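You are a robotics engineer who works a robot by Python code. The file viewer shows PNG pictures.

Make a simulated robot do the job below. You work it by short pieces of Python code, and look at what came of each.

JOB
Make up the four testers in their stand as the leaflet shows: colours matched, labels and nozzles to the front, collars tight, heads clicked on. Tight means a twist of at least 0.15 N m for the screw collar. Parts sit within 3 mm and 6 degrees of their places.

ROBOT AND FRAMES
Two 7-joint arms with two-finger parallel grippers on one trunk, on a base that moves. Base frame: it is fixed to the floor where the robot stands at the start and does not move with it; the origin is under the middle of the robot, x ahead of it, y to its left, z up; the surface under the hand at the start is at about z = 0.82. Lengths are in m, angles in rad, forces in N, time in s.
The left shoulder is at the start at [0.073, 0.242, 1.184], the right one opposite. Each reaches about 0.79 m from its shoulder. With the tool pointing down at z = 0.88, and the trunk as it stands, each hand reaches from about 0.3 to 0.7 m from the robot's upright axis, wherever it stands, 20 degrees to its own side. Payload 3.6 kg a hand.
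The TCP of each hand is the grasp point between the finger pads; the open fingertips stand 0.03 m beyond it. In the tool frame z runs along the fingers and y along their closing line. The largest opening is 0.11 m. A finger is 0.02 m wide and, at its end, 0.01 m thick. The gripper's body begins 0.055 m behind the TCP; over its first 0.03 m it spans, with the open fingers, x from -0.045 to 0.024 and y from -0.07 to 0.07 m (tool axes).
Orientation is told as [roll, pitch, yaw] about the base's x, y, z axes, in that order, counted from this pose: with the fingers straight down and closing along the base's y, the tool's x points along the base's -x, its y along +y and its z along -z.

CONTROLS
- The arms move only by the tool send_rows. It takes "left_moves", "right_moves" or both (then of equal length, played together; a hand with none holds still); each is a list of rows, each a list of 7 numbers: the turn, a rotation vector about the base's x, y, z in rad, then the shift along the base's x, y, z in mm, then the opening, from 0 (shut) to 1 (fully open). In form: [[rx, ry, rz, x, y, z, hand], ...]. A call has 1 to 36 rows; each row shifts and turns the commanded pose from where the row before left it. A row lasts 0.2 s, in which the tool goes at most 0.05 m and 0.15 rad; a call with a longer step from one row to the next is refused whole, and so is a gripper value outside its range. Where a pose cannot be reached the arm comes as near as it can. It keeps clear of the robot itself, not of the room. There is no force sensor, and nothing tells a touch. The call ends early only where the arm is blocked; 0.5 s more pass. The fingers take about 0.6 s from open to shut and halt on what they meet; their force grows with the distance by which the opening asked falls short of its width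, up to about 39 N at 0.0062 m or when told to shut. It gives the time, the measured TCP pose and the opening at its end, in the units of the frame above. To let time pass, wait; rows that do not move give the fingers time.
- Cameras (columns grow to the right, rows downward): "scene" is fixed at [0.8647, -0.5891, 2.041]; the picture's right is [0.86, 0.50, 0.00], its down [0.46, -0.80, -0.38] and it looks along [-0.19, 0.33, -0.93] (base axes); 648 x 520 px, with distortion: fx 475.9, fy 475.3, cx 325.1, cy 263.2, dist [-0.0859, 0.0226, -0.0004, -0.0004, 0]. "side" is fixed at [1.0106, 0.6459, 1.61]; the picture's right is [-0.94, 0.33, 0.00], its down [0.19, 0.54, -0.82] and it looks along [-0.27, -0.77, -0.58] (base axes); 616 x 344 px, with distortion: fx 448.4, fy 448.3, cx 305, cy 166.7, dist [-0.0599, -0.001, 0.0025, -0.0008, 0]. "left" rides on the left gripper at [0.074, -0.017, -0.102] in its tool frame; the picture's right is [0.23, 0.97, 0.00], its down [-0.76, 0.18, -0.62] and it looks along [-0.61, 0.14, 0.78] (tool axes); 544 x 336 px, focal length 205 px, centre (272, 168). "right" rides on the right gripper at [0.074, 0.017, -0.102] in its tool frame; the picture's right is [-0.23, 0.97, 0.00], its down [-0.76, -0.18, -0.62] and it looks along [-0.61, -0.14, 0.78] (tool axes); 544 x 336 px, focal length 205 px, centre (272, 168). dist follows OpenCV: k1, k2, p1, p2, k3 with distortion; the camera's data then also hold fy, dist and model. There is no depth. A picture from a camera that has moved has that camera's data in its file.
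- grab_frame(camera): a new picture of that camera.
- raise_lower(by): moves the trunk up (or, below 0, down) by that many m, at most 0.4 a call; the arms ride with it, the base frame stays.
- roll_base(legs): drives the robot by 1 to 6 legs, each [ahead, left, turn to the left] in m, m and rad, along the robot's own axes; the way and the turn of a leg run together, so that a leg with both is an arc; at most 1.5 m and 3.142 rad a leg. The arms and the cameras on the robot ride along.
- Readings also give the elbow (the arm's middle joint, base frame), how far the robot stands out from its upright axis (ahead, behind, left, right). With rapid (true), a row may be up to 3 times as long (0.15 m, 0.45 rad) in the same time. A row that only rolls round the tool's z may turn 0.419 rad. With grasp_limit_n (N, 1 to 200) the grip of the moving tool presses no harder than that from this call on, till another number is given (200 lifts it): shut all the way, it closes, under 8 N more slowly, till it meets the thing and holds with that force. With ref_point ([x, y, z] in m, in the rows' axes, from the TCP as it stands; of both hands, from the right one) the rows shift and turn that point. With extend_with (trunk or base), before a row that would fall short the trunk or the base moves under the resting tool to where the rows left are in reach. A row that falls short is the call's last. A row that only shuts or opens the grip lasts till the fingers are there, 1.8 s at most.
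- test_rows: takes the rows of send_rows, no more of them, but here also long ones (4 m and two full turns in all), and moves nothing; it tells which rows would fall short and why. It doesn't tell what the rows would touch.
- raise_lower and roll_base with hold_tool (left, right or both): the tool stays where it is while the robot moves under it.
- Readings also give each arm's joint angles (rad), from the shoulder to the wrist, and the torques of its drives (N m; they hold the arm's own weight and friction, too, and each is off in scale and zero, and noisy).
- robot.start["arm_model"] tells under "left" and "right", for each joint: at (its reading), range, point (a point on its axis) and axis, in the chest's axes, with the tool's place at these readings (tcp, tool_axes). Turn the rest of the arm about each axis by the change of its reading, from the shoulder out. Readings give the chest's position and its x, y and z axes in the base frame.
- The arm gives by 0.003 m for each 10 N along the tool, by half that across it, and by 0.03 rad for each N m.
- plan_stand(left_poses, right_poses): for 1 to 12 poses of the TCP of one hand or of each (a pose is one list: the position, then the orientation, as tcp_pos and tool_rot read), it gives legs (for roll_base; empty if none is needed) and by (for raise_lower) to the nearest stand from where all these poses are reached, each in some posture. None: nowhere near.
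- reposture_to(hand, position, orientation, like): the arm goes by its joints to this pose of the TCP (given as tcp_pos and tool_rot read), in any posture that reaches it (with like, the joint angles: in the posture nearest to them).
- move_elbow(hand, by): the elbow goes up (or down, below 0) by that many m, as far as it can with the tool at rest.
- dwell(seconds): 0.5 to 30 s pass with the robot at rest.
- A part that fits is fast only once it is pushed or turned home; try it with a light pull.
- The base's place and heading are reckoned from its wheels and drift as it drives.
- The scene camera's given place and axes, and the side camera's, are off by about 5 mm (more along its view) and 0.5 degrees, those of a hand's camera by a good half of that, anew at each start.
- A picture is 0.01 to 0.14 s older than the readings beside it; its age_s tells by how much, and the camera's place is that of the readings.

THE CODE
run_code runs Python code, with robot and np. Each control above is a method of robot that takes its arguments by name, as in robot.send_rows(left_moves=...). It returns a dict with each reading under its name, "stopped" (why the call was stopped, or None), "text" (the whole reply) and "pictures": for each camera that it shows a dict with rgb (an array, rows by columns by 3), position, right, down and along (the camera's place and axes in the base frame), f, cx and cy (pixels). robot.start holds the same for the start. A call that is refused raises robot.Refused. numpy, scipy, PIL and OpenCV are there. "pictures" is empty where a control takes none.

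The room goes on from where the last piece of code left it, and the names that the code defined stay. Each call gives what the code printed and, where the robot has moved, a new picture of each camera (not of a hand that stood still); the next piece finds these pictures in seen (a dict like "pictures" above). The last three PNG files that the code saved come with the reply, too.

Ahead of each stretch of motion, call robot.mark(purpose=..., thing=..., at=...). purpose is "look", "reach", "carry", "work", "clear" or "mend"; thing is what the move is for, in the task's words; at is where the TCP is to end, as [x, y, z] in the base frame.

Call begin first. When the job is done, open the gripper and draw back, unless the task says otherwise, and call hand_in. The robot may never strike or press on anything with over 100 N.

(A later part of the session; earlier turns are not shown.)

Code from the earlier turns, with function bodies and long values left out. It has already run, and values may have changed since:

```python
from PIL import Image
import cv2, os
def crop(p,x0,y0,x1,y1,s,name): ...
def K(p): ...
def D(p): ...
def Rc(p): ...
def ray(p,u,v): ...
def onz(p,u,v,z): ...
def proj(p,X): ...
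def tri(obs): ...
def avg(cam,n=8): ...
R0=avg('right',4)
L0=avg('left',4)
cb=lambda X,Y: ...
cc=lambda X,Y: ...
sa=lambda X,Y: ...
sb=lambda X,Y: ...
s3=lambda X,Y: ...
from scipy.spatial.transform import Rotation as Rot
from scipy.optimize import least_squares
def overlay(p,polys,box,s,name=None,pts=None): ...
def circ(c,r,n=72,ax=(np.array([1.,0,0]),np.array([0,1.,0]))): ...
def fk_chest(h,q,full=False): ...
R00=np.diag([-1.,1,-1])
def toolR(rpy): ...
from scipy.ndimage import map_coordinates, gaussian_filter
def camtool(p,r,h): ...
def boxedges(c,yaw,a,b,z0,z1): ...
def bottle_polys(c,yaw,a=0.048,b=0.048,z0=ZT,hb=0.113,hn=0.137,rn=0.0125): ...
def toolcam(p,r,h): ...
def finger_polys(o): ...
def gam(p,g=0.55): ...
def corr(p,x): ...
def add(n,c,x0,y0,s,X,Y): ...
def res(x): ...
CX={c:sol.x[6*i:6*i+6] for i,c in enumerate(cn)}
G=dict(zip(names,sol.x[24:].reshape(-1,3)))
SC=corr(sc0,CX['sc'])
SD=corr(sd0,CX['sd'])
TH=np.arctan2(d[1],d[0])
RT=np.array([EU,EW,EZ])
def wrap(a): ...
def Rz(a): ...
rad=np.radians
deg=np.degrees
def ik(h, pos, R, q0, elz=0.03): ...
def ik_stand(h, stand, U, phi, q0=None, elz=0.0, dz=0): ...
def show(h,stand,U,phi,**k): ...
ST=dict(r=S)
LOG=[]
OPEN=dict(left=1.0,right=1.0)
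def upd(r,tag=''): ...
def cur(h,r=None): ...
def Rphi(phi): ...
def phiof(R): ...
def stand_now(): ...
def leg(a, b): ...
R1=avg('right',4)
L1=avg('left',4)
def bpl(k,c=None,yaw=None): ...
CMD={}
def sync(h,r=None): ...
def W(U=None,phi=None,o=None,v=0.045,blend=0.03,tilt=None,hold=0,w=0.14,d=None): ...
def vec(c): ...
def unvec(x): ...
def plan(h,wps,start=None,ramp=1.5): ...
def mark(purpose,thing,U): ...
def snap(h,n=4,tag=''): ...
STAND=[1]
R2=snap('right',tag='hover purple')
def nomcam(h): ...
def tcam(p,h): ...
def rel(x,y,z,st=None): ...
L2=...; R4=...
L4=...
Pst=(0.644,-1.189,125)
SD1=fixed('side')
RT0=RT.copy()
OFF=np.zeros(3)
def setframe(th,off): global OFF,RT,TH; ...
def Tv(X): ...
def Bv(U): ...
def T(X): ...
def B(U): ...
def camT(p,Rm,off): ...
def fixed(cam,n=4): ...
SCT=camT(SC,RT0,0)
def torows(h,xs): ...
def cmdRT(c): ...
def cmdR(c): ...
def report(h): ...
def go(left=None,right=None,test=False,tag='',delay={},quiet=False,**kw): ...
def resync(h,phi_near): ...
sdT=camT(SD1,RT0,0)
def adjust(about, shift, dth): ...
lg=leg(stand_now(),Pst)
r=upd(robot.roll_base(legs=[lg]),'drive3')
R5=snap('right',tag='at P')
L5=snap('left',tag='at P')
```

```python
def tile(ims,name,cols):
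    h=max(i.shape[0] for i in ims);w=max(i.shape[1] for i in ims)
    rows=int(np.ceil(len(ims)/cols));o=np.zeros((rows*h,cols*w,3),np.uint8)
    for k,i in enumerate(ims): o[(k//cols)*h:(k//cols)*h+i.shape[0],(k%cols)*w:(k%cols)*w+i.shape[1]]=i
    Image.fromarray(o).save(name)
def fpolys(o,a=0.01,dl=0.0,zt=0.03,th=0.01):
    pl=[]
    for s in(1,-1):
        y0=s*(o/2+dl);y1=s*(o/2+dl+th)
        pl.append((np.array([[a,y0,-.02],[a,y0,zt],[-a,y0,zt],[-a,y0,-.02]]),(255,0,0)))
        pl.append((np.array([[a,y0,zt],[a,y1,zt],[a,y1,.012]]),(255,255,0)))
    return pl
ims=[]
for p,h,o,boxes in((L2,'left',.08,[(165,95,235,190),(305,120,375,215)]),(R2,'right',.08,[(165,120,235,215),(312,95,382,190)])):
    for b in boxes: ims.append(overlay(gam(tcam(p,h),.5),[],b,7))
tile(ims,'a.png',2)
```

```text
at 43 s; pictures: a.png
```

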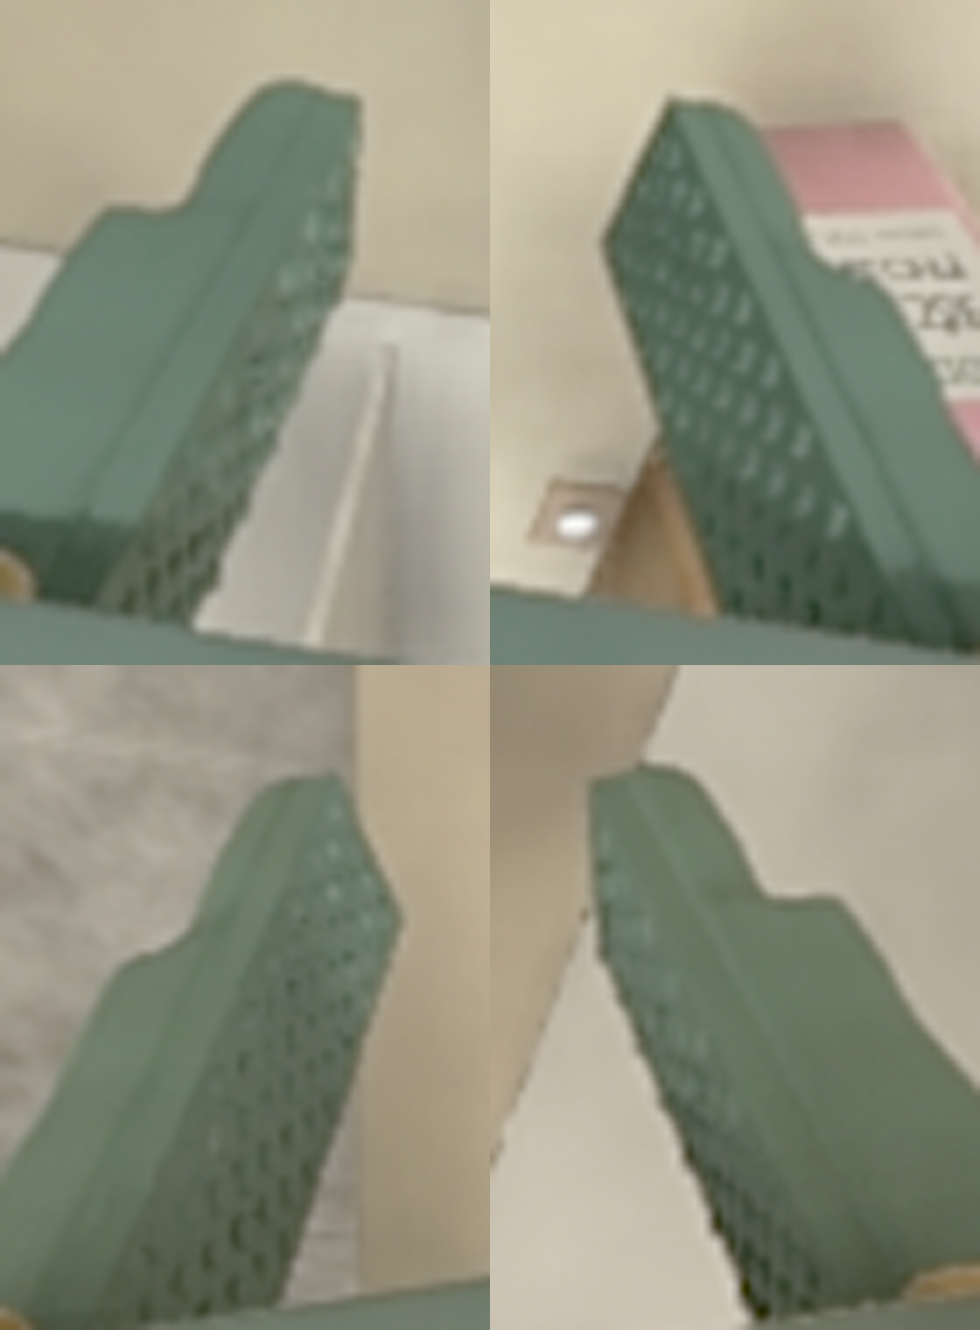

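```python
def projf(p,X):
    X=np.atleast_2d(X);Y=(X-p['position'])@Rc(p).T
    x=Y[:,0]/Y[:,2];y=Y[:,1]/Y[:,2]
    if 'dist' in p:
        k1,k2,p1,p2,k3=p['dist'];r2=x*x+y*y;g=1+k1*r2+k2*r2*r2+k3*r2**3
        x,y=x*g+2*p1*x*y+p2*(r2+2*x*x),y*g+p1*(r2+2*y*y)+2*p2*x*y
    return np.c_[p['f']*x+p['cx'],p.get('fy',p['f'])*y+p['cy']]
_imc={}
def fim(p):
    k=id(p['rgb'])
    if k not in _imc:
        from scipy.ndimage import spline_filter
        a=p['rgb'].astype(float);_imc[k]=(p['rgb'],[spline_filter(a[:,:,c],3) for c in range(3)])
    return _imc[k][1]
def samp(p,uv):
    im=fim(p);sh=uv.shape[:-1];c=[uv[...,1].ravel()-.5,uv[...,0].ravel()-.5]
    return np.stack([map_coordinates(i,c,order=3,prefilter=False,mode='nearest').reshape(sh) for i in im],-1)
def seg(a,b,n=10): return np.linspace(np.array(a,float),np.array(b,float),n)
def findedge(p,X,rng=2.5,pol=0,thr=4):
    uv=projf(p,X);t=np.gradient(uv,axis=0);t/=np.linalg.norm(t,axis=1)[:,None]+1e-12;nrm=np.c_[-t[:,1],t[:,0]]
    s=np.arange(-rng-1,rng+1.01,.125)
    pr=sum(samp(p,uv[:,None]+s[None,:,None]*nrm[:,None]+k*t[:,None]) for k in(-.7,0,.7))/3
    g=(pr[:,8:]-pr[:,:-8]);sm=s[4:-4]
    if isinstance(pol,(int,float)):
        m=np.linalg.norm(g,axis=2)/np.sqrt(3)
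        if pol: m=m*(np.sign(g.sum(2))==np.sign(pol))
    else: m=np.maximum(g@np.array(pol,float),0)
    m=gaussian_filter(m,(0,2))
    w=np.exp(-.5*(sm/(rng*1.3))**2);i=np.argmax((m*w)[:,4:-4],1)+4
    off=np.zeros(len(uv));ok=np.zeros(len(uv),bool)
    for k in range(len(uv)):
        j=i[k]
        while 0<j<len(sm)-1 and max(m[k,j-1],m[k,j+1])>m[k,j]: j+=1 if m[k,j+1]>m[k,j-1] else -1
        if 0<j<len(sm)-1:
            den=m[k,j-1]-2*m[k,j]+m[k,j+1];off[k]=sm[j]+(0.125*.5*(m[k,j-1]-m[k,j+1])/den if den<0 else 0);ok[k]=m[k,j]>thr and abs(off[k])<=rng
    H,Wd=p['rgb'].shape[:2];ok&=(uv[:,0]>2)&(uv[:,0]<Wd-2)&(uv[:,1]>2)&(uv[:,1]<H-2)
    return uv+off[:,None]*nrm,nrm,ok
def edgefit(model,x0,prior=None,rngs=(3,2,1.2,1.0),sig=0.3,scale=1e-3,verbose=True):
    """model(x)-> list of (cam,X[,pol])"""
    x=np.array(x0,float)
    for rg in rngs:
        E=[findedge(m[0],m[1],rg,*m[2:]) for m in model(x)]
        def f(x):
            r=[(((projf(m[0],m[1])-e[0])*e[1]).sum(1))[e[2]]/sig for m,e in zip(model(x),E)]
            r=np.concatenate(r);r=np.sign(r)*np.sqrt(2*np.log1p(r*r/2))
            return np.r_[r,prior(x)] if prior else r
        s=least_squares(f,x,x_scale=scale);x=s.x
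    n=sum(e[2].sum() for e in E);cov=np.linalg.pinv(s.jac.T@s.jac)
    if verbose: print('pts',n,'/',sum(len(e[2]) for e in E),'rms px %.2f'%(sig*np.sqrt(np.mean(s.fun[:n]**2))))
    return x,np.sqrt(np.diag(cov))
NOM={h:nomcam(h) for h in('left','right')}
def mountx(h,x): return NOM[h][0]+x[:3], NOM[h][1]@Rot.from_rotvec(x[3:6]).as_matrix().T
def camm(p,m):
    q=dict(p);q['position']=m[0];q['right'],q['down'],q['along']=m[1];return q
FI=[(L0,'left',.1097),(L1,'left',.1097),(L2,'left',.0799),(R0,'right',.1099),(R1,'right',.1099),(R2,'right',.0801)]
def fedges(o,a,dl,zt=0.03):
    out=[]
    for s in(1,-1):
        y0=s*(o/2+dl)
        out+=[seg([-a,y0,-.012],[-a,y0,zt-.003],14),seg([-a+.0015,y0,zt],[a-.0015,y0,zt],8),seg([a,y0+s*.0008,zt],[a,y0+s*.003,zt],3)]
    return out
def blob(p,u,v,r=7):
    a=p['rgb'][int(v)-r-3:int(v)+r+4,int(u)-r-5:int(u)+r+6].astype(float);g=a[:,:,1]-a[:,:,0]
    m=(g<np.median(g)*.5).astype(np.uint8);cs,_=cv2.findContours(cv2.resize(m,None,fx=1,fy=1),cv2.RETR_EXTERNAL,cv2.CHAIN_APPROX_NONE)
    mm=np.zeros_like(m);cv2.drawContours(mm,[max(cs,key=len)],-1,1,-1);yy,xx=np.nonzero(mm);return np.array([xx.mean()+int(u)-r-5+.5,yy.mean()+int(v)-r-3+.5])
SCR=dict(left=[blob(L2,*uv) for uv in((126,197),(205,208),(367,232),(423,241))],right=[blob(R2,*uv) for uv in((121,243),(177,235),(334,213),(411,202))]);print(SCR)
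def fmodel(x):
    ms=dict(left=mountx('left',x[:6]),right=mountx('right',x[6:12]));out=[]
    for p,h,o in FI:
        c=camm(p,ms[h]);out+=[(c,e) for e in fedges(o,x[12],x[13])]
        out.append((c,seg([x[14],-.03,-.055],[x[14],.03,-.055],8)))
    return out
def fprior(x):
    ms=dict(left=mountx('left',x[:6]),right=mountx('right',x[6:12]));r=[x[:3]/.003,x[3:6]/.005,x[6:9]/.003,x[9:12]/.005,[(x[12]-.01)/.001,x[13]/.001,(x[15]-x[14])/.002]]
    for h in ms:
        Xs=np.array([[x[15],y,x[16]] for y in(-x[17],-x[18],x[18],x[17])])
        r.append(((projf(camm(L2,ms[h]),Xs)-np.array(SCR[h]))/.3).ravel())
    return np.concatenate(r)
x0=np.r_[np.zeros(12),.01,.0005,.017,.017,-.062,.05,.027]
print([onz(camm(L2,NOM['left']),*uv,-.062) for uv in SCR['left']],onz(camm(L2,NOM['left']),265,197.5,-.055))
```

```text
{'left': [array([126.6893, 197.074 ]), array([205.2826, 208.7319]), array([367.1931, 232.2624]), array([424.051 , 240.5408])], 'right': [array([121.0761, 243.8587]), array([176.715 , 236.0514]), array([334.6562, 213.3812]), array([410.6313, 202.3636])]}
[array([ 0.0221, -0.0479, -0.062 ]), array([ 0.022 , -0.0258, -0.062 ]), array([ 0.0222,  0.0278, -0.062 ]), array([ 0.0222,  0.0499, -0.062 ])] [ 0.0236 -0.008  -0.055 ]
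at 43 s; pictures: none, as the robot has not moved
```

```python
x0=np.r_[np.zeros(12),.01,.0005,.0235,.0225,-.062,.049,.027]
xf,sf=edgefit(fmodel,x0,fprior,rngs=(4,3,2,1.2,1))
print(xf*1000,'\n',sf*1000,'\n',fprior(xf))
MOUNT=dict(left=mountx('left',xf[:6]),right=mountx('right',xf[6:12]))
ims=[]
for p,h,o,boxes in((L2,'left',.08,[(165,95,235,190),(305,120,375,215)]),(R2,'right',.08,[(165,120,235,215),(312,95,382,190)])):
    for b in boxes: ims.append(overlay(gam(tcam(p,h),.5),fpolys(o,xf[12],xf[13]),b,6))
tile(ims,'a.png',4)
```

```text
pts 346 / 348 rms px 0.15
[ -3.0948   0.4452   1.9308   1.3343   1.0256   0.2451  -0.6743   0.6299   1.8876   0.056   -4.6162  -3.6294   9.4741   0.287   23.0826  23.028  -63.1823
  45.1984  24.8176] 
 [0.2746 0.1799 0.309  0.8715 2.0336 0.8725 0.2799 0.1888 0.3059 0.9041 2.0217 0.9083 0.0404 0.1041 0.24   0.2903 0.274  0.2552 0.1499] 
 [-1.0316  0.1484  0.6436  0.2669  0.2051  0.049  -0.2248  0.21    0.6292  0.0112 -0.9232 -0.7259 -0.5259  0.287  -0.0273 -0.6207 -0.3387 -0.2348 -0.4617
  0.8398  0.9464  0.7024  1.314   1.0557 -1.0395  0.586  -1.2142 -0.5174 -0.0506 -0.3929  0.7914]
at 43 s; pictures: a.png
```

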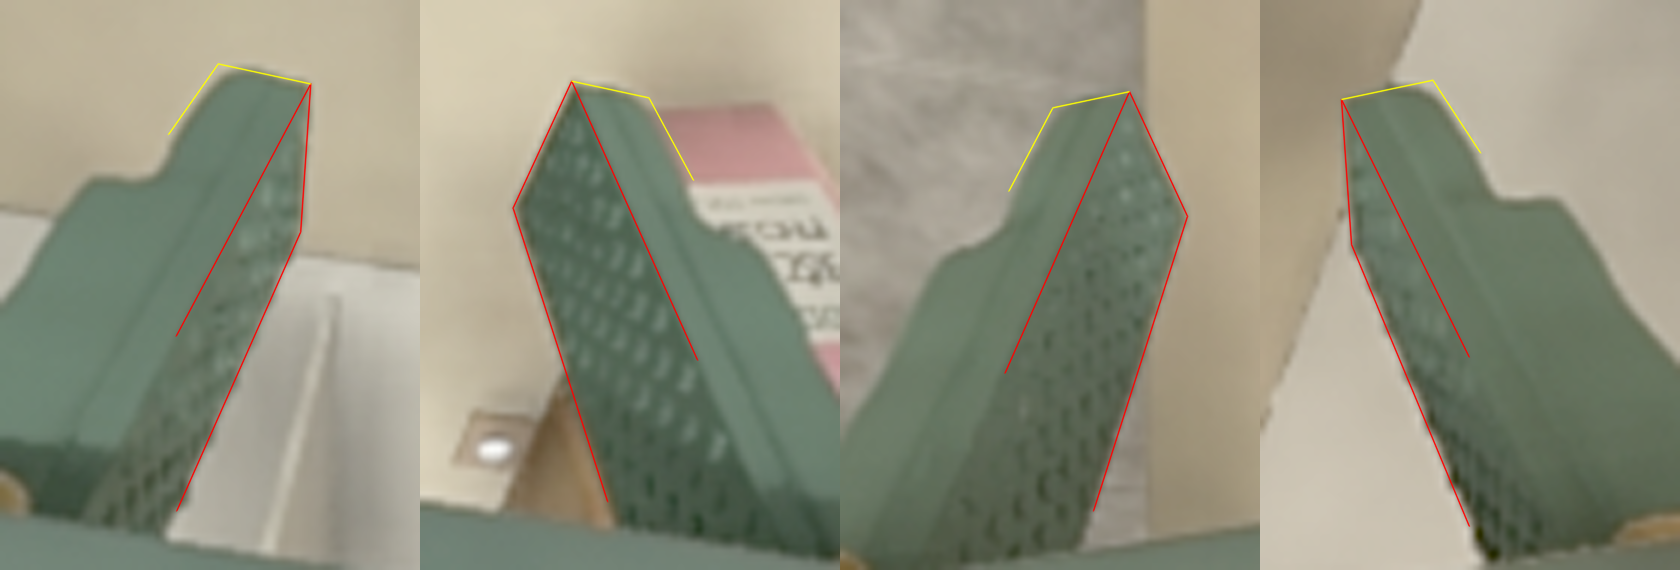

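```python
def poseT(h,r=None,p=None):
    # tool pose in the table frame: mean of TCP reading and of the picture's camera reading
    t,R=cur(h,r)
    if p is not None:
        R2=Rc(p).T@NOM[h][1];t2=p['position']-R2@NOM[h][0]
        t=(t+t2)/2;R=Rot.from_matrix([R,R2]).mean().as_matrix()
    return T(t),RT@R
def wcam(p,h,pose):
    t,R=pose;q=dict(p);q['position']=t+R@MOUNT[h][0];q['right'],q['down'],q['along']=MOUNT[h][1]@R.T;return q
rP=ST['r']
cR=wcam(R5,'right',poseT('right',rP,R5));cL=wcam(L5,'left',poseT('left',rP,L5))
for n,a,b in(('p1FR',(328,156),(388,304)),('p2FL',(470,212),(446,475)),('p2FR',(635,277),(505,664)),('p2BR',(668,110),(783,510)),('p4FR',(1098,467),(645,1118)),('FR',(1117,525),(588,1190))):
    print(n,*tri([(cR,40+a[0]/3.6,a[1]/3.6),(cL,375+b[0]/6,b[1]/6)]))
for n,a in dict(p1BL=(185,220),p1FR=(343,392),p4BL=(1102,238),p4FR=(1275,412),FL=(90,457),BR=(1345,180)).items(): print(n,onz(SCT,245+a[0]/7.5,345+a[1]/7.5,.85))
```

```text
p1FR [ 0.3845 -0.8027  0.8512] [array([-0.2, -0.3]), array([-0.2,  0.3])]
p2FL [ 0.4288 -0.8018  0.8507] [array([-0.2, -0.5]), array([-0.3,  0.4])]
p2FR [ 0.4858 -0.8011  0.8502] [array([-0. , -0.1]), array([-0.1,  0.1])]
p2BR [ 0.4842 -0.7474  0.8516] [array([0. , 0.1]), array([ 0.1, -0.1])]
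p4FR [ 0.6861 -0.8004  0.8491] [array([-0. , -0.2]), array([-0. ,  0.1])]
FR [ 0.7105 -0.8209  0.8505] [array([-0. , -0.2]), array([-0. ,  0.2])]
p1BL [ 0.3343 -0.7477  0.85  ]
p1FR [ 0.3889 -0.8018  0.85  ]
p4BL [ 0.6358 -0.7469  0.85  ]
p4FR [ 0.6907 -0.8021  0.85  ]
FL [ 0.3084 -0.8246  0.85  ]
BR [ 0.717  -0.7265  0.85  ]
at 43 s; pictures: none, as the robot has not moved
```

```python
from scipy.spatial import ConvexHull
from matplotlib.path import Path as MPath
```

```text
Traceback (most recent call last):
  File "code28", line 3, in <module>
    from matplotlib.path import Path as MPath
ModuleNotFoundError: No module named 'matplotlib'
at 43 s; pictures: none, as the robot has not moved
```

```python
from scipy.spatial import ConvexHull
def inpoly(uv,poly): 
    poly=np.array(poly,np.float32);return np.array([cv2.pointPolygonTest(poly,(float(a),float(b)),True) for a,b in uv])
def handmask(h,o,margin=2.0):
    c=camm(L2,MOUNT[h]);hs=[]
    for s in(1,-1):
        y0=s*o/2
        for(z1,z0,th,a) in((.0305,.008,.0105,.0102),(.012,-.06,.017,.0115),(-.012,-.06,.021,.0125)):
            uv=projf(c,np.array([[x,y,z] for x in(-a,a) for y in(y0,y0+s*th) for z in(z0,z1)]));hs.append(uv[ConvexHull(uv).vertices])
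    e=projf(c,np.array([[.0235,-.07,-.055],[.0235,.07,-.055]]));hs.append(np.array([e[0],e[1],[544,e[1,1]+40],[544,400],[0,400],[0,e[0,1]+40]]))
    return lambda uv: np.all([inpoly(uv,q)<-margin for q in hs],0)
def rbox_sil(cam,c,R,half,rho,n=12,sel=None):
    sg=np.array([[i,j,k] for i in(-1,1) for j in(-1,1) for k in(-1,1)]);V=c+(sg*(np.array(half)-rho))@R.T
    if sel is None:
        hv=ConvexHull(projf(cam,V)).vertices;sel=[(a,b) for a,b in zip(hv,np.roll(hv,-1)) if np.abs(sg[a]-sg[b]).sum()==2]
        return sel
    out=[]
    for a,b in sel:
        nn=np.cross(V[b]-V[a],V[a]-cam['position']);nn/=np.linalg.norm(nn)
        if nn@(V[a]-c)<0: nn=-nn
        out.append(seg(V[a]+(V[b]-V[a])*.04,V[b]-(V[b]-V[a])*.04,n)+rho*nn)
    return out
def cyl_circ(c,R,r,a0=0,a1=360,n=36):
    t=rad(np.linspace(a0,a1,n));return c+r*(np.outer(np.cos(t),R[:,0])+np.outer(np.sin(t),R[:,1]))
def masked(model,x0,fn):
    """wrap a model so that only points passing fn(i,cam,X) at x0 are used"""
    M=model(x0);keep=[fn(i,m[0],m[1]) for i,m in enumerate(M)]
    def m2(x): return [(m[0],m[1][k],*m[2:]) for m,k in zip(model(x),keep) if k.sum()>=2]
    return m2
def drawmodel(M,cam_rgb,box,s,name=None,g=.8):
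    ms=[m for m in M if m[0]['rgb'] is cam_rgb];x0,y0,x1,y1=box
    c=cv2.resize((255*(cam_rgb[y0:y1,x0:x1]/255.)**g).astype(np.uint8),None,fx=s,fy=s,interpolation=cv2.INTER_CUBIC).copy()
    for m in ms:
        for u in (projf(m[0],m[1])-[x0,y0])*s-.5: cv2.circle(c,tuple(np.round(u*16).astype(int)),24,(255,0,0),-1,cv2.LINE_AA,4)
    if name: Image.fromarray(c).save(name)
    return c
# bottle frame: origin bottom centre, z up
def bottle_edges(cam,o,R,g,sel,neck=True):
    a,b,hb,rho,H,ri,ro=g
    E=rbox_sil(cam,o+R[:,2]*hb/2,R,[a/2,b/2,hb/2],rho,sel=sel)
    if neck: E+=[cyl_circ(o+R[:,2]*H,R,ri),cyl_circ(o+R[:,2]*H,R,ro)]
    return E
def bsel(cam,o,R,g): return rbox_sil(cam,o+R[:,2]*g[2]/2,R,[g[0]/2,g[1]/2,g[2]/2],g[3])
g0=np.array([.051,.051,.107,.003,.135,.0095,.013])
views=[(R2,'right',.08,True,[.003,.0007,.18]),(L2,'left',.08,True,[.001,-.001,.179]),(R4,'right',.0515,False,[0,0,.092]),(L4,'left',.0515,False,[0,0,.092])]
FL=np.diag([1.,-1,-1])
def bmodel(x):
    out=[]
    for i,(p,h,o,nk,_) in enumerate(views):
        y=x[7+6*i:13+6*i];R=Rot.from_rotvec(y[3:]).as_matrix()@FL;c=tcam(p,h)
        out+=[(c,e) for e in bottle_edges(c,y[:3],R,x[:7],sels[i],nk)]
    return out
sels=[bsel(tcam(v[0],v[1]),np.array(v[4]),FL,g0) for v in views]
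x0=np.r_[g0,np.concatenate([np.r_[v[4],0,0,0] for v in views])]
hm={id(v[0]['rgb']):(handmask(v[1],v[2]),v) for v in views}
def fn(i,cam,X):
    f,v=hm[id(cam['rgb'])];uv=projf(cam,X)
    k=f(uv) if v[3] else (uv[:,1]<(150 if len(X) else 0))
    if v[3] and len(X)==12: k&=np.linalg.norm(uv-[271.5,123.5],axis=1)>20
    return k
def bprior(x):
    r=[[(x[0]-x[1])/.0003,(x[4]-.135)/.001,(x[3]-.003)/.001,(x[2]-.107)/.002]]
    for i,v in enumerate(views):
        y=x[7+6*i:13+6*i];r+=[y[3:5]/.004,[(y[2]-v[4][2])/.0015,y[5]/(.03 if v[3] else .003)]]
        if not v[3]: r.append([y[1]/.0002])
    return np.concatenate(r)
bm=masked(bmodel,x0,fn)
xb,sb_=edgefit(bm,x0,bprior,rngs=(4,3,2,1.2,1));print(xb[:7]*1000,sb_[:7]*1000);print(xb[7:].reshape(4,6)*1000,'\n',sb_[7:].reshape(4,6)*1000)
M=bm(xb);tile([drawmodel(M,v[0]['rgb'],(205,40,340,180),4.5) for v in views],'a.png',2)
```

```text
pts 341 / 350 rms px 0.18
[ 51.1227  51.2219 108.4223   5.0853 135.0281   9.7319  13.0641] [0.437  0.2817 0.5588 0.4481 0.6106 0.0565 0.0718]
[[  1.3018   2.0383 180.3617  -3.9927  -0.9913  21.8368]
 [  0.3064  -0.7393 179.9794  -2.0553   4.4136 -15.5606]
 [ -2.4678   0.0603  89.947    1.1003  -5.226    3.1743]
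 [ -0.2597   0.0716  91.4192  -0.7747   0.8853  -1.8063]] 
 [[0.2755 0.1638 0.8195 1.2431 1.7844 3.8306]
 [0.2718 0.1878 0.8194 1.4262 1.7808 3.7109]
 [0.3032 0.1204 0.7802 1.3875 2.5076 2.7619]
 [0.2859 0.1235 0.8    1.5493 2.4592 2.7786]]
at 43 s; pictures: a.png
```

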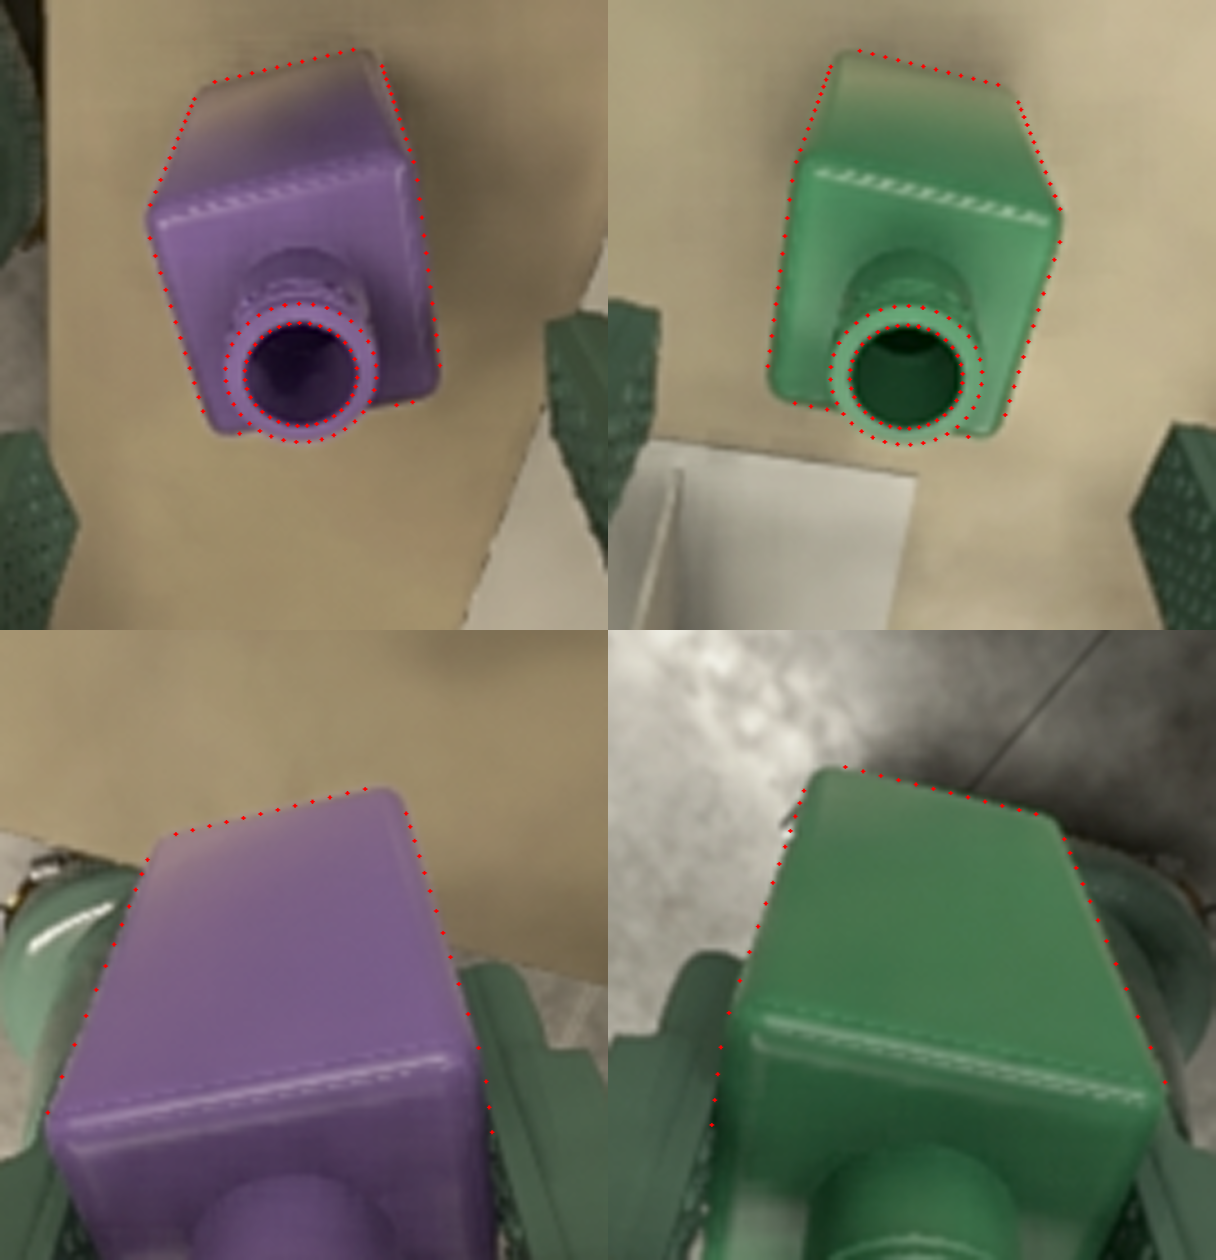

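```python
HELD=dict(right=xb[19:25].copy(),left=xb[25:31].copy());BG=xb[:7].copy()
def stand_edges(y,g,pk=range(4),outer=True):
    """y: u,w,z,rx,ry,rz of the stand (table frame); g: pitch,pw,pd,half length,front,back"""
    R=Rot.from_rotvec(y[3:6]).as_matrix();pit,a,b,hl,fr,bk=g;E=[]
    for i in pk:
        c=(i-1.5)*pit;m=.004
        E+=[seg([c-a/2,-b/2+m,0],[c-a/2,b/2-m,0],8),seg([c+a/2,-b/2+m,0],[c+a/2,b/2-m,0],8),seg([c-a/2+m,-b/2,0],[c+a/2-m,-b/2,0],8),seg([c-a/2+m,b/2,0],[c+a/2-m,b/2,0],8)]
    if outer: E+=[seg([-hl+.005,-fr,0],[hl-.005,-fr,0],40),seg([-hl+.005,bk,0],[hl-.005,bk,0],40),seg([-hl,-fr+.004,0],[-hl,bk-.004,0],10),seg([hl,-fr+.004,0],[hl,bk-.004,0],10)]
    return [e@R.T+y[:3] for e in E]
def boxhull(cam,c,R,half):
    sg=np.array([[i,j,k] for i in(-1,1) for j in(-1,1) for k in(-1,1)]);V=c+(sg*np.array(half))@R.T
    if ((V-cam['position'])@cam['along']).min()<0.01: return None
    uv=projf(cam,V);return uv[ConvexHull(uv).vertices]
def heldhull(h):
    y=HELD[h];R=Rot.from_rotvec(y[3:]).as_matrix()@FL;return boxhull(camm(L2,MOUNT[h]),y[:3]+R[:,2]*.054,R,[.0257,.0257,.054])
def inimg(cam,X): 
    uv=projf(cam,X);return (uv[:,0]>3)&(uv[:,0]<cam['rgb'].shape[1]-3)&(uv[:,1]>3)&(uv[:,1]<cam['rgb'].shape[0]-3)&((X-cam['position'])@cam['along']>0.02)
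SG=np.array([.1005,.055,.055,.2045,.05,.048]);y0=np.array([.507,-.774,.85,0,0,.005])
vs=[(cR,'right'),(cL,'left'),(SCT,None)]
def smodel(x):
    out=[]
    for i,(c,h) in enumerate(vs): out+=[(c,e) for e in stand_edges(x[6+6*i:12+6*i],x[:6])]
    return out
mk={id(c['rgb']):(handmask(h,.0515),heldhull(h)) for c,h in vs if h}
def fn(i,cam,X):
    k=inimg(cam,X)
    if id(cam['rgb']) in mk:
        f,hh=mk[id(cam['rgb'])];uv=projf(cam,X);k&=f(uv)&(inpoly(uv,hh)<-2)
        if cam is cL: k&=~((uv[:,0]>508)&(uv[:,1]>150))
    return k
x0=np.r_[SG,y0,y0,[.5125,-.7745,.85,0,0,0]]
def sprior(x):
    r=[]
    for i in range(3): y=x[6+6*i:12+6*i];r+=[(y[2]-.85)/(.001),y[3]/.004,y[4]/.004]
    return np.r_[r,(x[1]-x[2])/.0005]
sm=masked(smodel,x0,fn)
xs_,ss=edgefit(sm,x0,sprior,rngs=(3,2,1.2,1));print(xs_.reshape(4,6)*1000,'\n',ss.reshape(4,6)*1000)
M=sm(xs_);drawmodel(M,cR['rgb'],(40,0,450,160),3.6,'a.png');drawmodel(M,cL['rgb'],(375,0,544,210),5,'b.png');
```

```text
pts 511 / 538 rms px 0.24
[[ 100.6469   56.5554   54.1646  204.8519   50.3014   48.8881]
 [ 506.1641 -774.5816  850.4883    8.5823   -2.652     3.3947]
 [ 506.6501 -775.1272  850.9454    6.8279    6.4876    7.503 ]
 [ 512.439  -775.0817  849.6792    2.6785    0.4674   -0.6679]] 
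 [[0.1085 0.1168 0.1211 0.2184 0.0962 0.1048]
 [0.0993 0.0945 0.3097 3.4618 1.2094 0.598 ]
 [0.464  0.2499 0.4719 2.7437 1.3475 0.7125]
 [0.1184 0.1511 0.9549 3.8952 3.4095 0.7612]]
at 43 s; pictures: a.png, b.png
```

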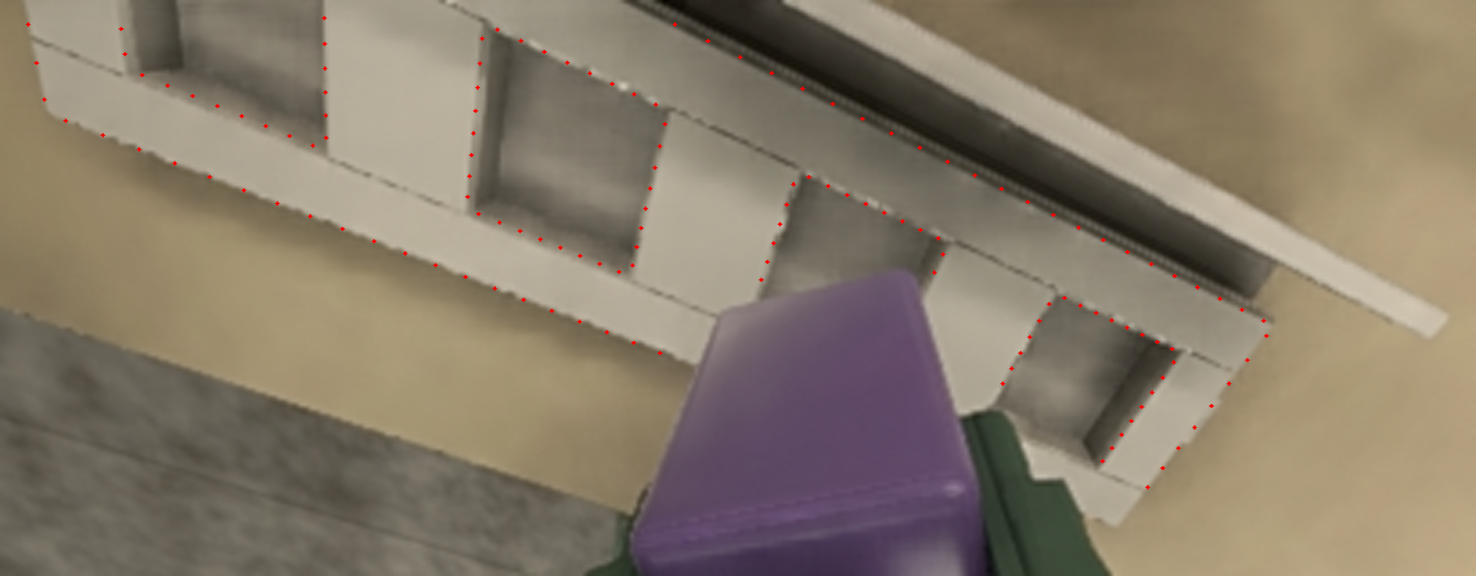

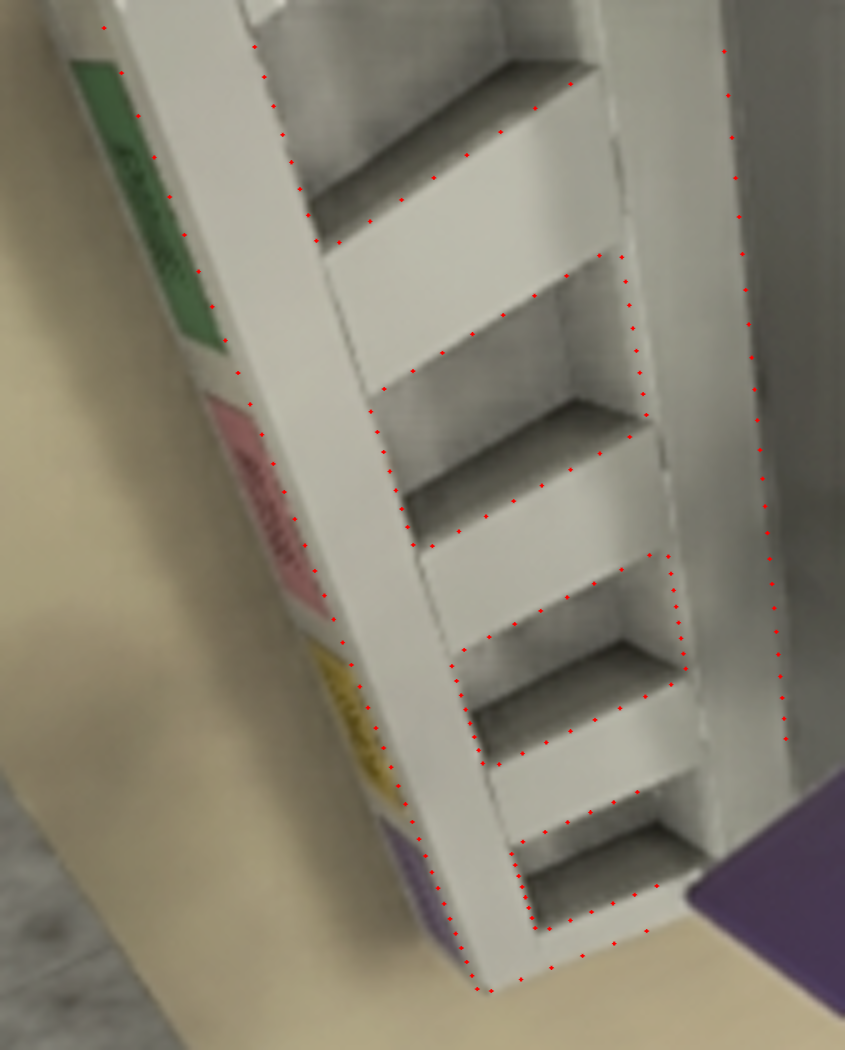

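```python
SG=xs_[:6].copy();SY=np.array([.5124,-.775,.85,0,0,0])
adjust([.5064,-.7748,0],[.006,-.0002,0],-0.28)
POCK=[SY[:3]+[(i-1.5)*SG[0],0,0] for i in range(4)]
def over(h,target,phi,pt):
    """TCP position that puts tool-frame point pt on target"""
    return np.array(target)-cmdRT(dict(phi=phi,tilt=CMD[h]['tilt']))@np.array(pt)
UL=over('left',POCK[0]+[0,0,.010],-90,HELD['left'][:3]);UR=over('right',POCK[3]+[0,0,.010],-90,HELD['right'][:3]);print(UL,UR)
wl=[W(UL+[0,0,.035],-90,blend=.03),W(UL,v=.02)];wr=[W(UR+[0,0,.035],-90,blend=.03),W(UR,v=.02)]
if go(left=wl+[W(d=[0,0,-.04])],right=wr+[W(d=[0,0,-.04])],test=True):
    mark('carry','green and purple bottles',UL)
    go(left=wl,right=wr,tag='hover pockets')
    R6=snap('right',tag='hover p4');L6=snap('left',tag='hover p1')
    crop(gam(R6,.8),20,0,450,190,3.4,'a.png');crop(gam(L6,.8),120,0,544,190,3.4,'b.png')
```

```text
[ 0.3614 -0.7747  0.9514] [ 0.6633 -0.7725  0.9499]
9 rows; every row is in reach
left t=44.7 T [ 0.3613 -0.7737  0.95  ] phi -89.84 tilt [ 0.17 -0.17] open 0.0513 q [1.306, 0.087, -1.143, 1.44, 1.991, -2.382, -1.674] tau [10.27, -3.09, 6.93, 3.74, -0.15, 0.2, -0.1] elbowT [ 0.234 -1.024  1.072]
   meas-cmd mm [-0.   1.  -1.4] rot deg [-0.17 -0.17  0.16]
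right t=44.7 T [ 0.6649 -0.7725  0.9498] phi -89.90 tilt [0.06 0.  ] open 0.0513 q [1.026, 1.152, -1.011, 2.492, -2.545, 2.147, 1.121] tau [8.3, 4.0, 4.7, 1.16, 0.09, 0.07, -0.1] elbowT [ 0.944 -0.717  1.099]
   meas-cmd mm [ 1.6  0.1 -0.1] rot deg [ 0.   -0.06  0.1 ]
at 45 s; pictures: scene, right, left, side, a.png, b.png
```

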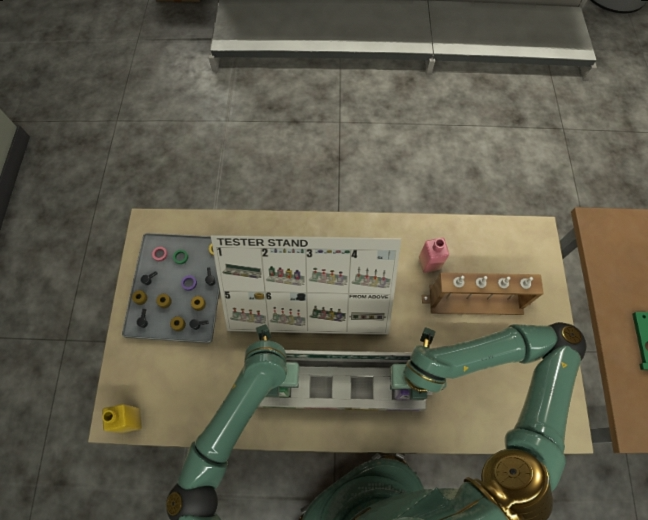

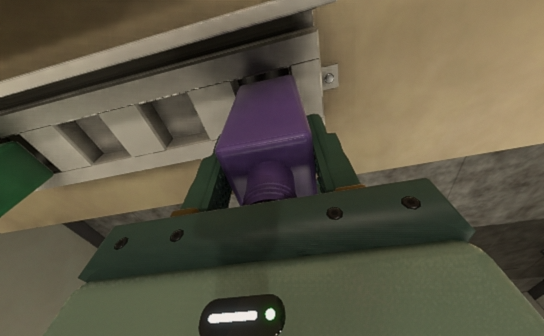

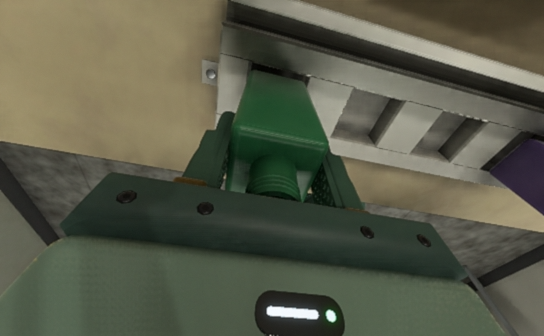

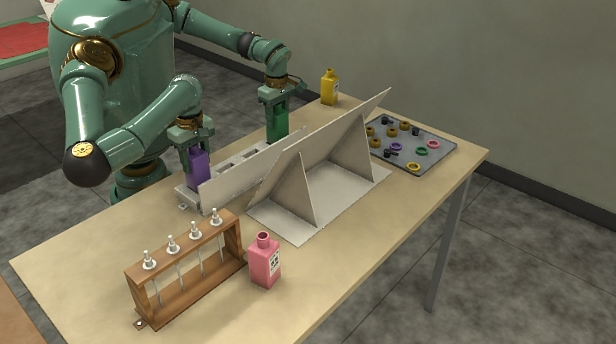

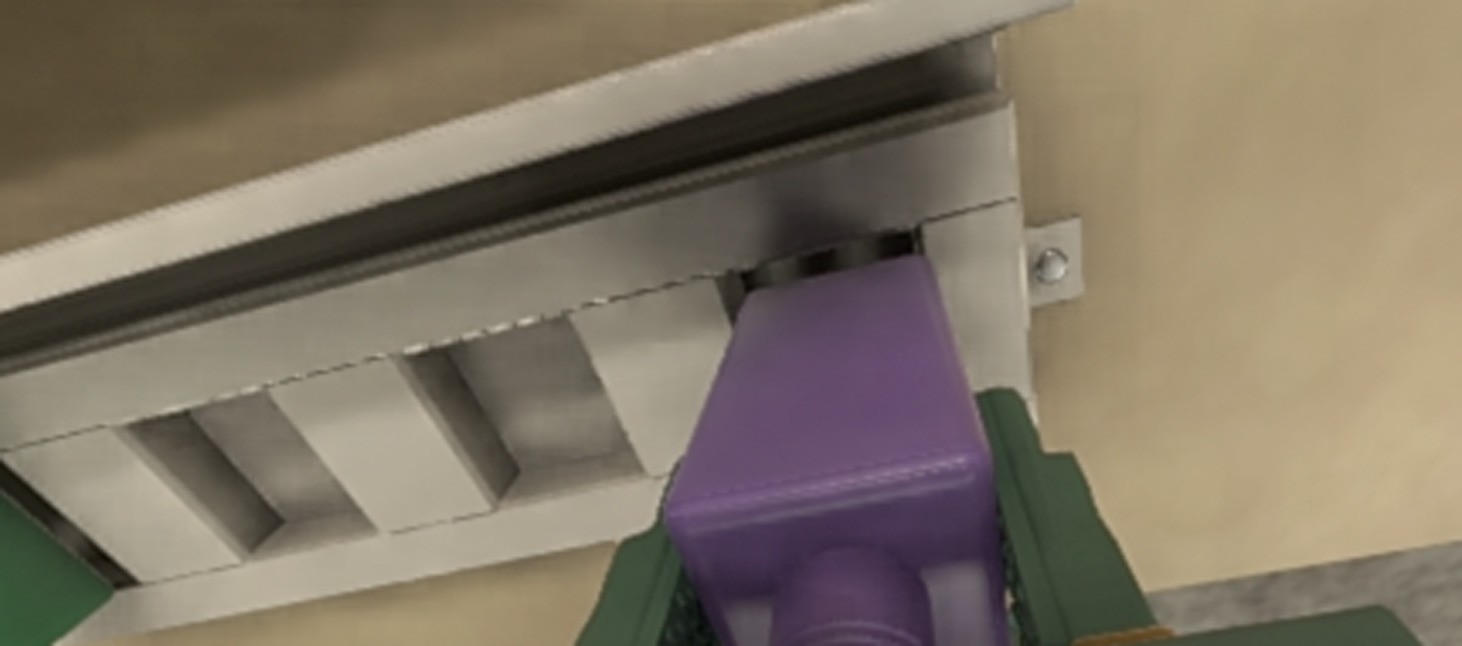

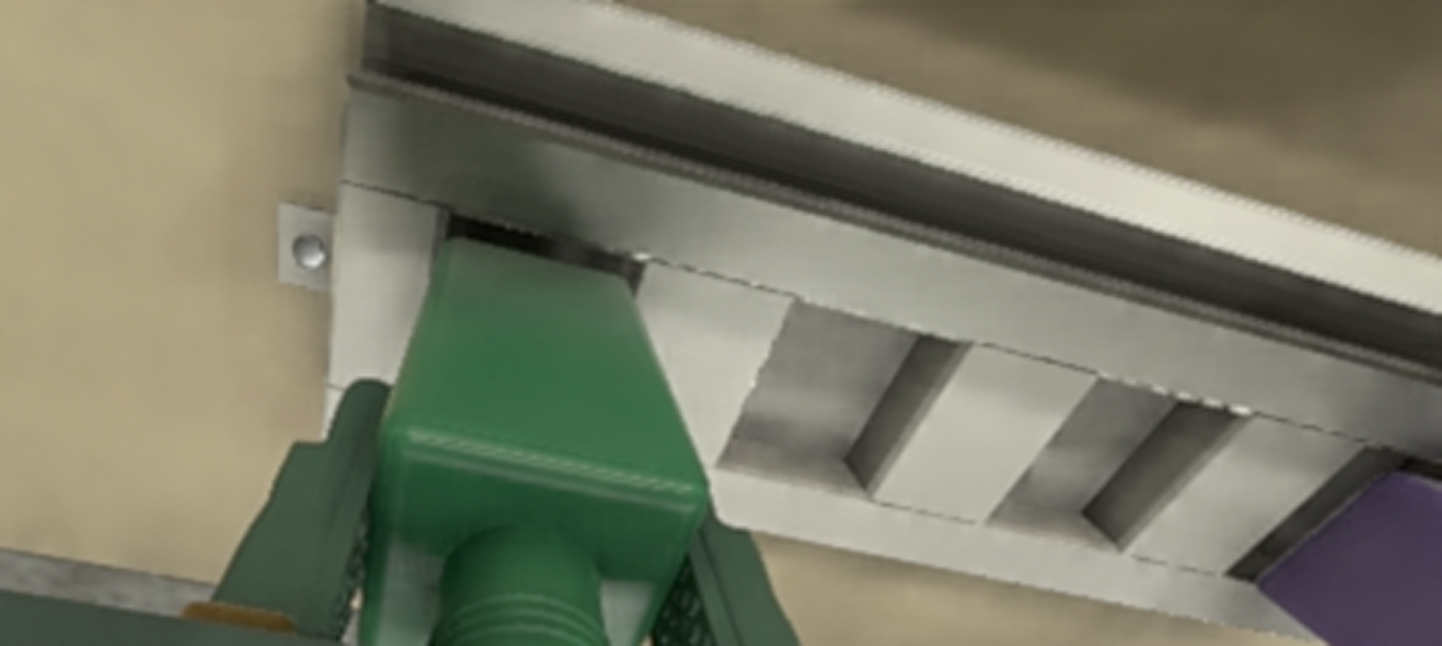

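```python
def cmdpose(h,c=None):
    c=c or CMD[h];return c['U'].copy(),cmdRT(c)
def bottle_hull(cam,o): return boxhull(cam,np.array(o)+[0,0,.067],np.eye(3),[.0257,.0257,.067])
def fit_stand(p,h,others=(),o=.0515,held=True,name=None,box=(20,0,524,200),pose=None,pk=range(4)):
    c=wcam(p,h,pose or cmdpose(h));f=handmask(h,o);hs=([heldhull(h)] if held else [])+[q for q in(bottle_hull(c,b) for b in others) if q is not None]
    hs.append(boxhull(c,np.array([.512,-.704,.885]),np.eye(3),[.205,.004,.035]))
    def model(x): 
        E=stand_edges(x,SG,pk);return [(c,e) for e in E[:-3]+E[-2:]]
    def fn(i,cam,X):
        uv=projf(cam,X);return inimg(cam,X)&f(uv)&np.all([inpoly(uv,q)<-2 for q in hs if q is not None],0)
    m=masked(model,SY,fn)
    x,s=edgefit(m,SY,lambda x:np.r_[(x[2]-.85)/.002,x[3:5]/.005],rngs=(3,2,1.2,1))
    if name: drawmodel(m(x),p['rgb'],box,2.9,name)
    print('stand dev mm',np.round((x-SY)*1000,2),'sd',np.round(s*1000,2));return x
def pock(x,i): return x[:3]+Rot.from_rotvec(x[3:]).as_matrix()@[(i-1.5)*SG[0],0,0]
def bottle_err(h,x,i):
    t,R=cmdpose(h);b=t+R@HELD[h][:3];e=b-pock(x,i)
    Rb=R@Rot.from_rotvec(HELD[h][3:]).as_matrix()@FL;Rs=Rot.from_rotvec(x[3:]).as_matrix()
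    rv=Rot.from_matrix(Rs.T@Rb).as_euler('xyz',degrees=True);print(h,'bottle-pocket mm',np.round(e*1000,2),'rot',np.round(rv,2));return e,rv
xR=fit_stand(R6,'right',[POCK[0]+[0,0,.01]],name='a.png');xL=fit_stand(L6,'left',[POCK[3]+[0,0,.01]],name='b.png')
eR,_=bottle_err('right',xR,3);eL,_=bottle_err('left',xL,0)
# pocket floor depth from the visible floor corners
cr=wcam(R6,'right',cmdpose('right'));cl=wcam(L6,'left',cmdpose('left'))
for c,u,v,P0 in((cr,20+518/3.4,472/3.4,pock(xR,2)+[-.027,-.027,0]),(cl,120+846/3.4,459/3.4,pock(xL,1)+[.027,-.027,0])):
    d=ray(c,u,v);o=c['position'];s=((P0-o)[:2]@d[:2])/(d[:2]@d[:2]);print(o+s*d,P0)
```

```text
pts 84 / 117 rms px 0.18
stand dev mm [-2.73  0.47 -1.54  3.26 -1.95  2.12] sd [0.1  0.07 0.14 2.73 1.53 0.79]
pts 105 / 115 rms px 0.26
stand dev mm [ 1.1   0.87  0.11 15.99 -0.54  3.2 ] sd [0.11 0.07 0.15 2.78 1.19 0.7 ]
right bottle-pocket mm [ 2.73 -0.79 11.24] rot [ 0.17  0.49 89.7 ]
left bottle-pocket mm [-1.1  -0.39  9.97] rot [-0.01  0.87 89.92]
[ 0.5319 -0.7998  0.8303] [ 0.533  -0.8014  0.8486]
[ 0.4907 -0.8005  0.8264] [ 0.4902 -0.8013  0.8501]
at 45 s; pictures: a.png, b.png
```

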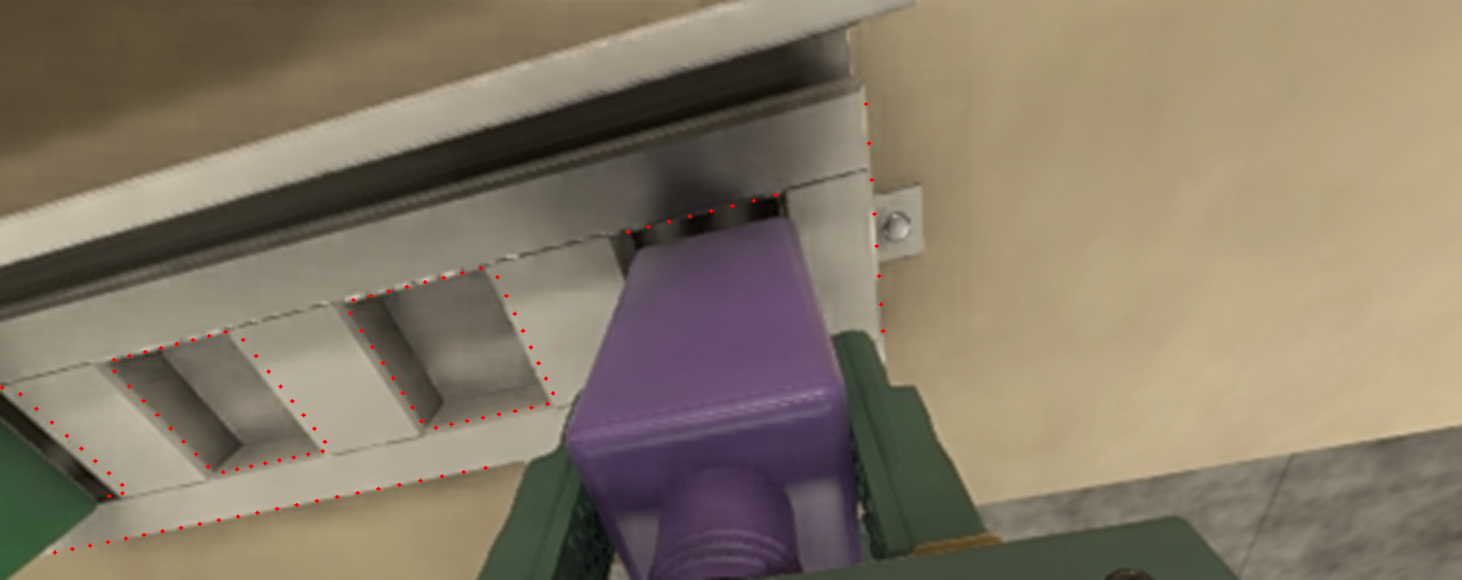

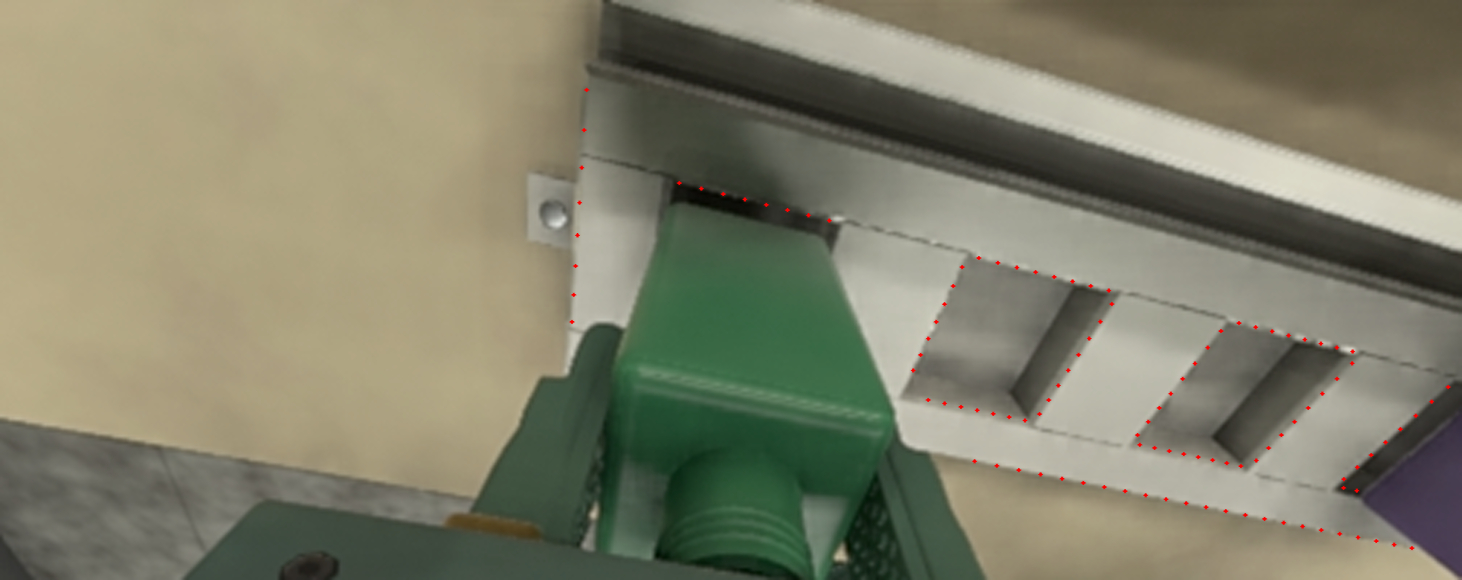

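```python
print(onz(cr,20+718/3.4,277/3.4,.8485),onz(cr,20+922/3.4,222/3.4,.8485),pock(xR,3))
print(onz(cl,120+439/3.4,206/3.4,.850),onz(cl,120+648/3.4,259/3.4,.850),pock(xL,0))
def ins(h,e,depth):
    U=CMD[h]['U']-[e[0],e[1],0];z0=U[2]-e[2]
    return [W([U[0],U[1],z0+.005],v=.006,blend=.002),W([U[0],U[1],z0-depth],v=.009)]
eR2=eR-[.0002,0,0]
mark('carry','green and purple bottles',CMD['left']['U']-[0,0,.035])
go(left=ins('left',eL,.0245),right=ins('right',eR2,.0245),tag='insert bottles')
R7=snap('right',tag='in p4');L7=snap('left',tag='in p1')
xR2=fit_stand(R7,'right',[POCK[0]-[0,0,.024]],name='a.png');xL2=fit_stand(L7,'left',[POCK[3]-[0,0,.024]],name='b.png')
bottle_err('right',xR2,3);bottle_err('left',xL2,0)
```

```text
[ 0.6308 -0.7474  0.8485] [ 0.6884 -0.7463  0.8485] [ 0.6606 -0.7742  0.8488]
[ 0.3334 -0.7467  0.85  ] [ 0.391  -0.7467  0.85  ] [ 0.3625 -0.7746  0.85  ]
left t=46.0 T [ 0.3626 -0.7735  0.9235] phi -90.01 tilt [-0.06  0.17] open 0.0513 q [1.232, 0.073, -1.129, 1.414, 1.869, -2.334, -1.749] tau [4.14, -2.11, 1.55, 1.73, 0.14, 0.55, -0.02] elbowT [ 0.242 -1.027  1.049]
   meas-cmd mm [0.1 0.8 6.6] rot deg [ 0.17  0.06 -0.01]
right t=46.0 T [ 0.6624 -0.7712  0.9214] phi -89.84 tilt [0.23 0.4 ] open 0.0513 q [0.965, 1.127, -1.056, 2.452, -2.616, 2.082, 1.134] tau [1.03, 1.3, -1.25, 1.0, 0.98, -0.22, 0.0] elbowT [ 0.945 -0.722  1.088]
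   meas-cmd mm [1.6 0.6 7.2] rot deg [ 0.4  -0.23  0.16]
pts 63 / 90 rms px 0.30
stand dev mm [  0.71   1.1   -3.43  -1.23 -18.18   2.59] sd [0.15 0.09 0.17 3.21 1.39 1.35]
pts 57 / 90 rms px 0.25
stand dev mm [ 0.28 -0.27 -5.21 -4.64  3.01 -0.99] sd [0.1  0.08 0.12 3.66 1.34 1.33]
right bottle-pocket mm [ -3.22  -0.71 -25.06] rot [ 1.1   0.23 89.67]
left bottle-pocket mm [  0.83   0.52 -19.72] rot [-0.22 -0.32 90.16]
at 46 s; pictures: scene, right, left, side, a.png, b.png
```

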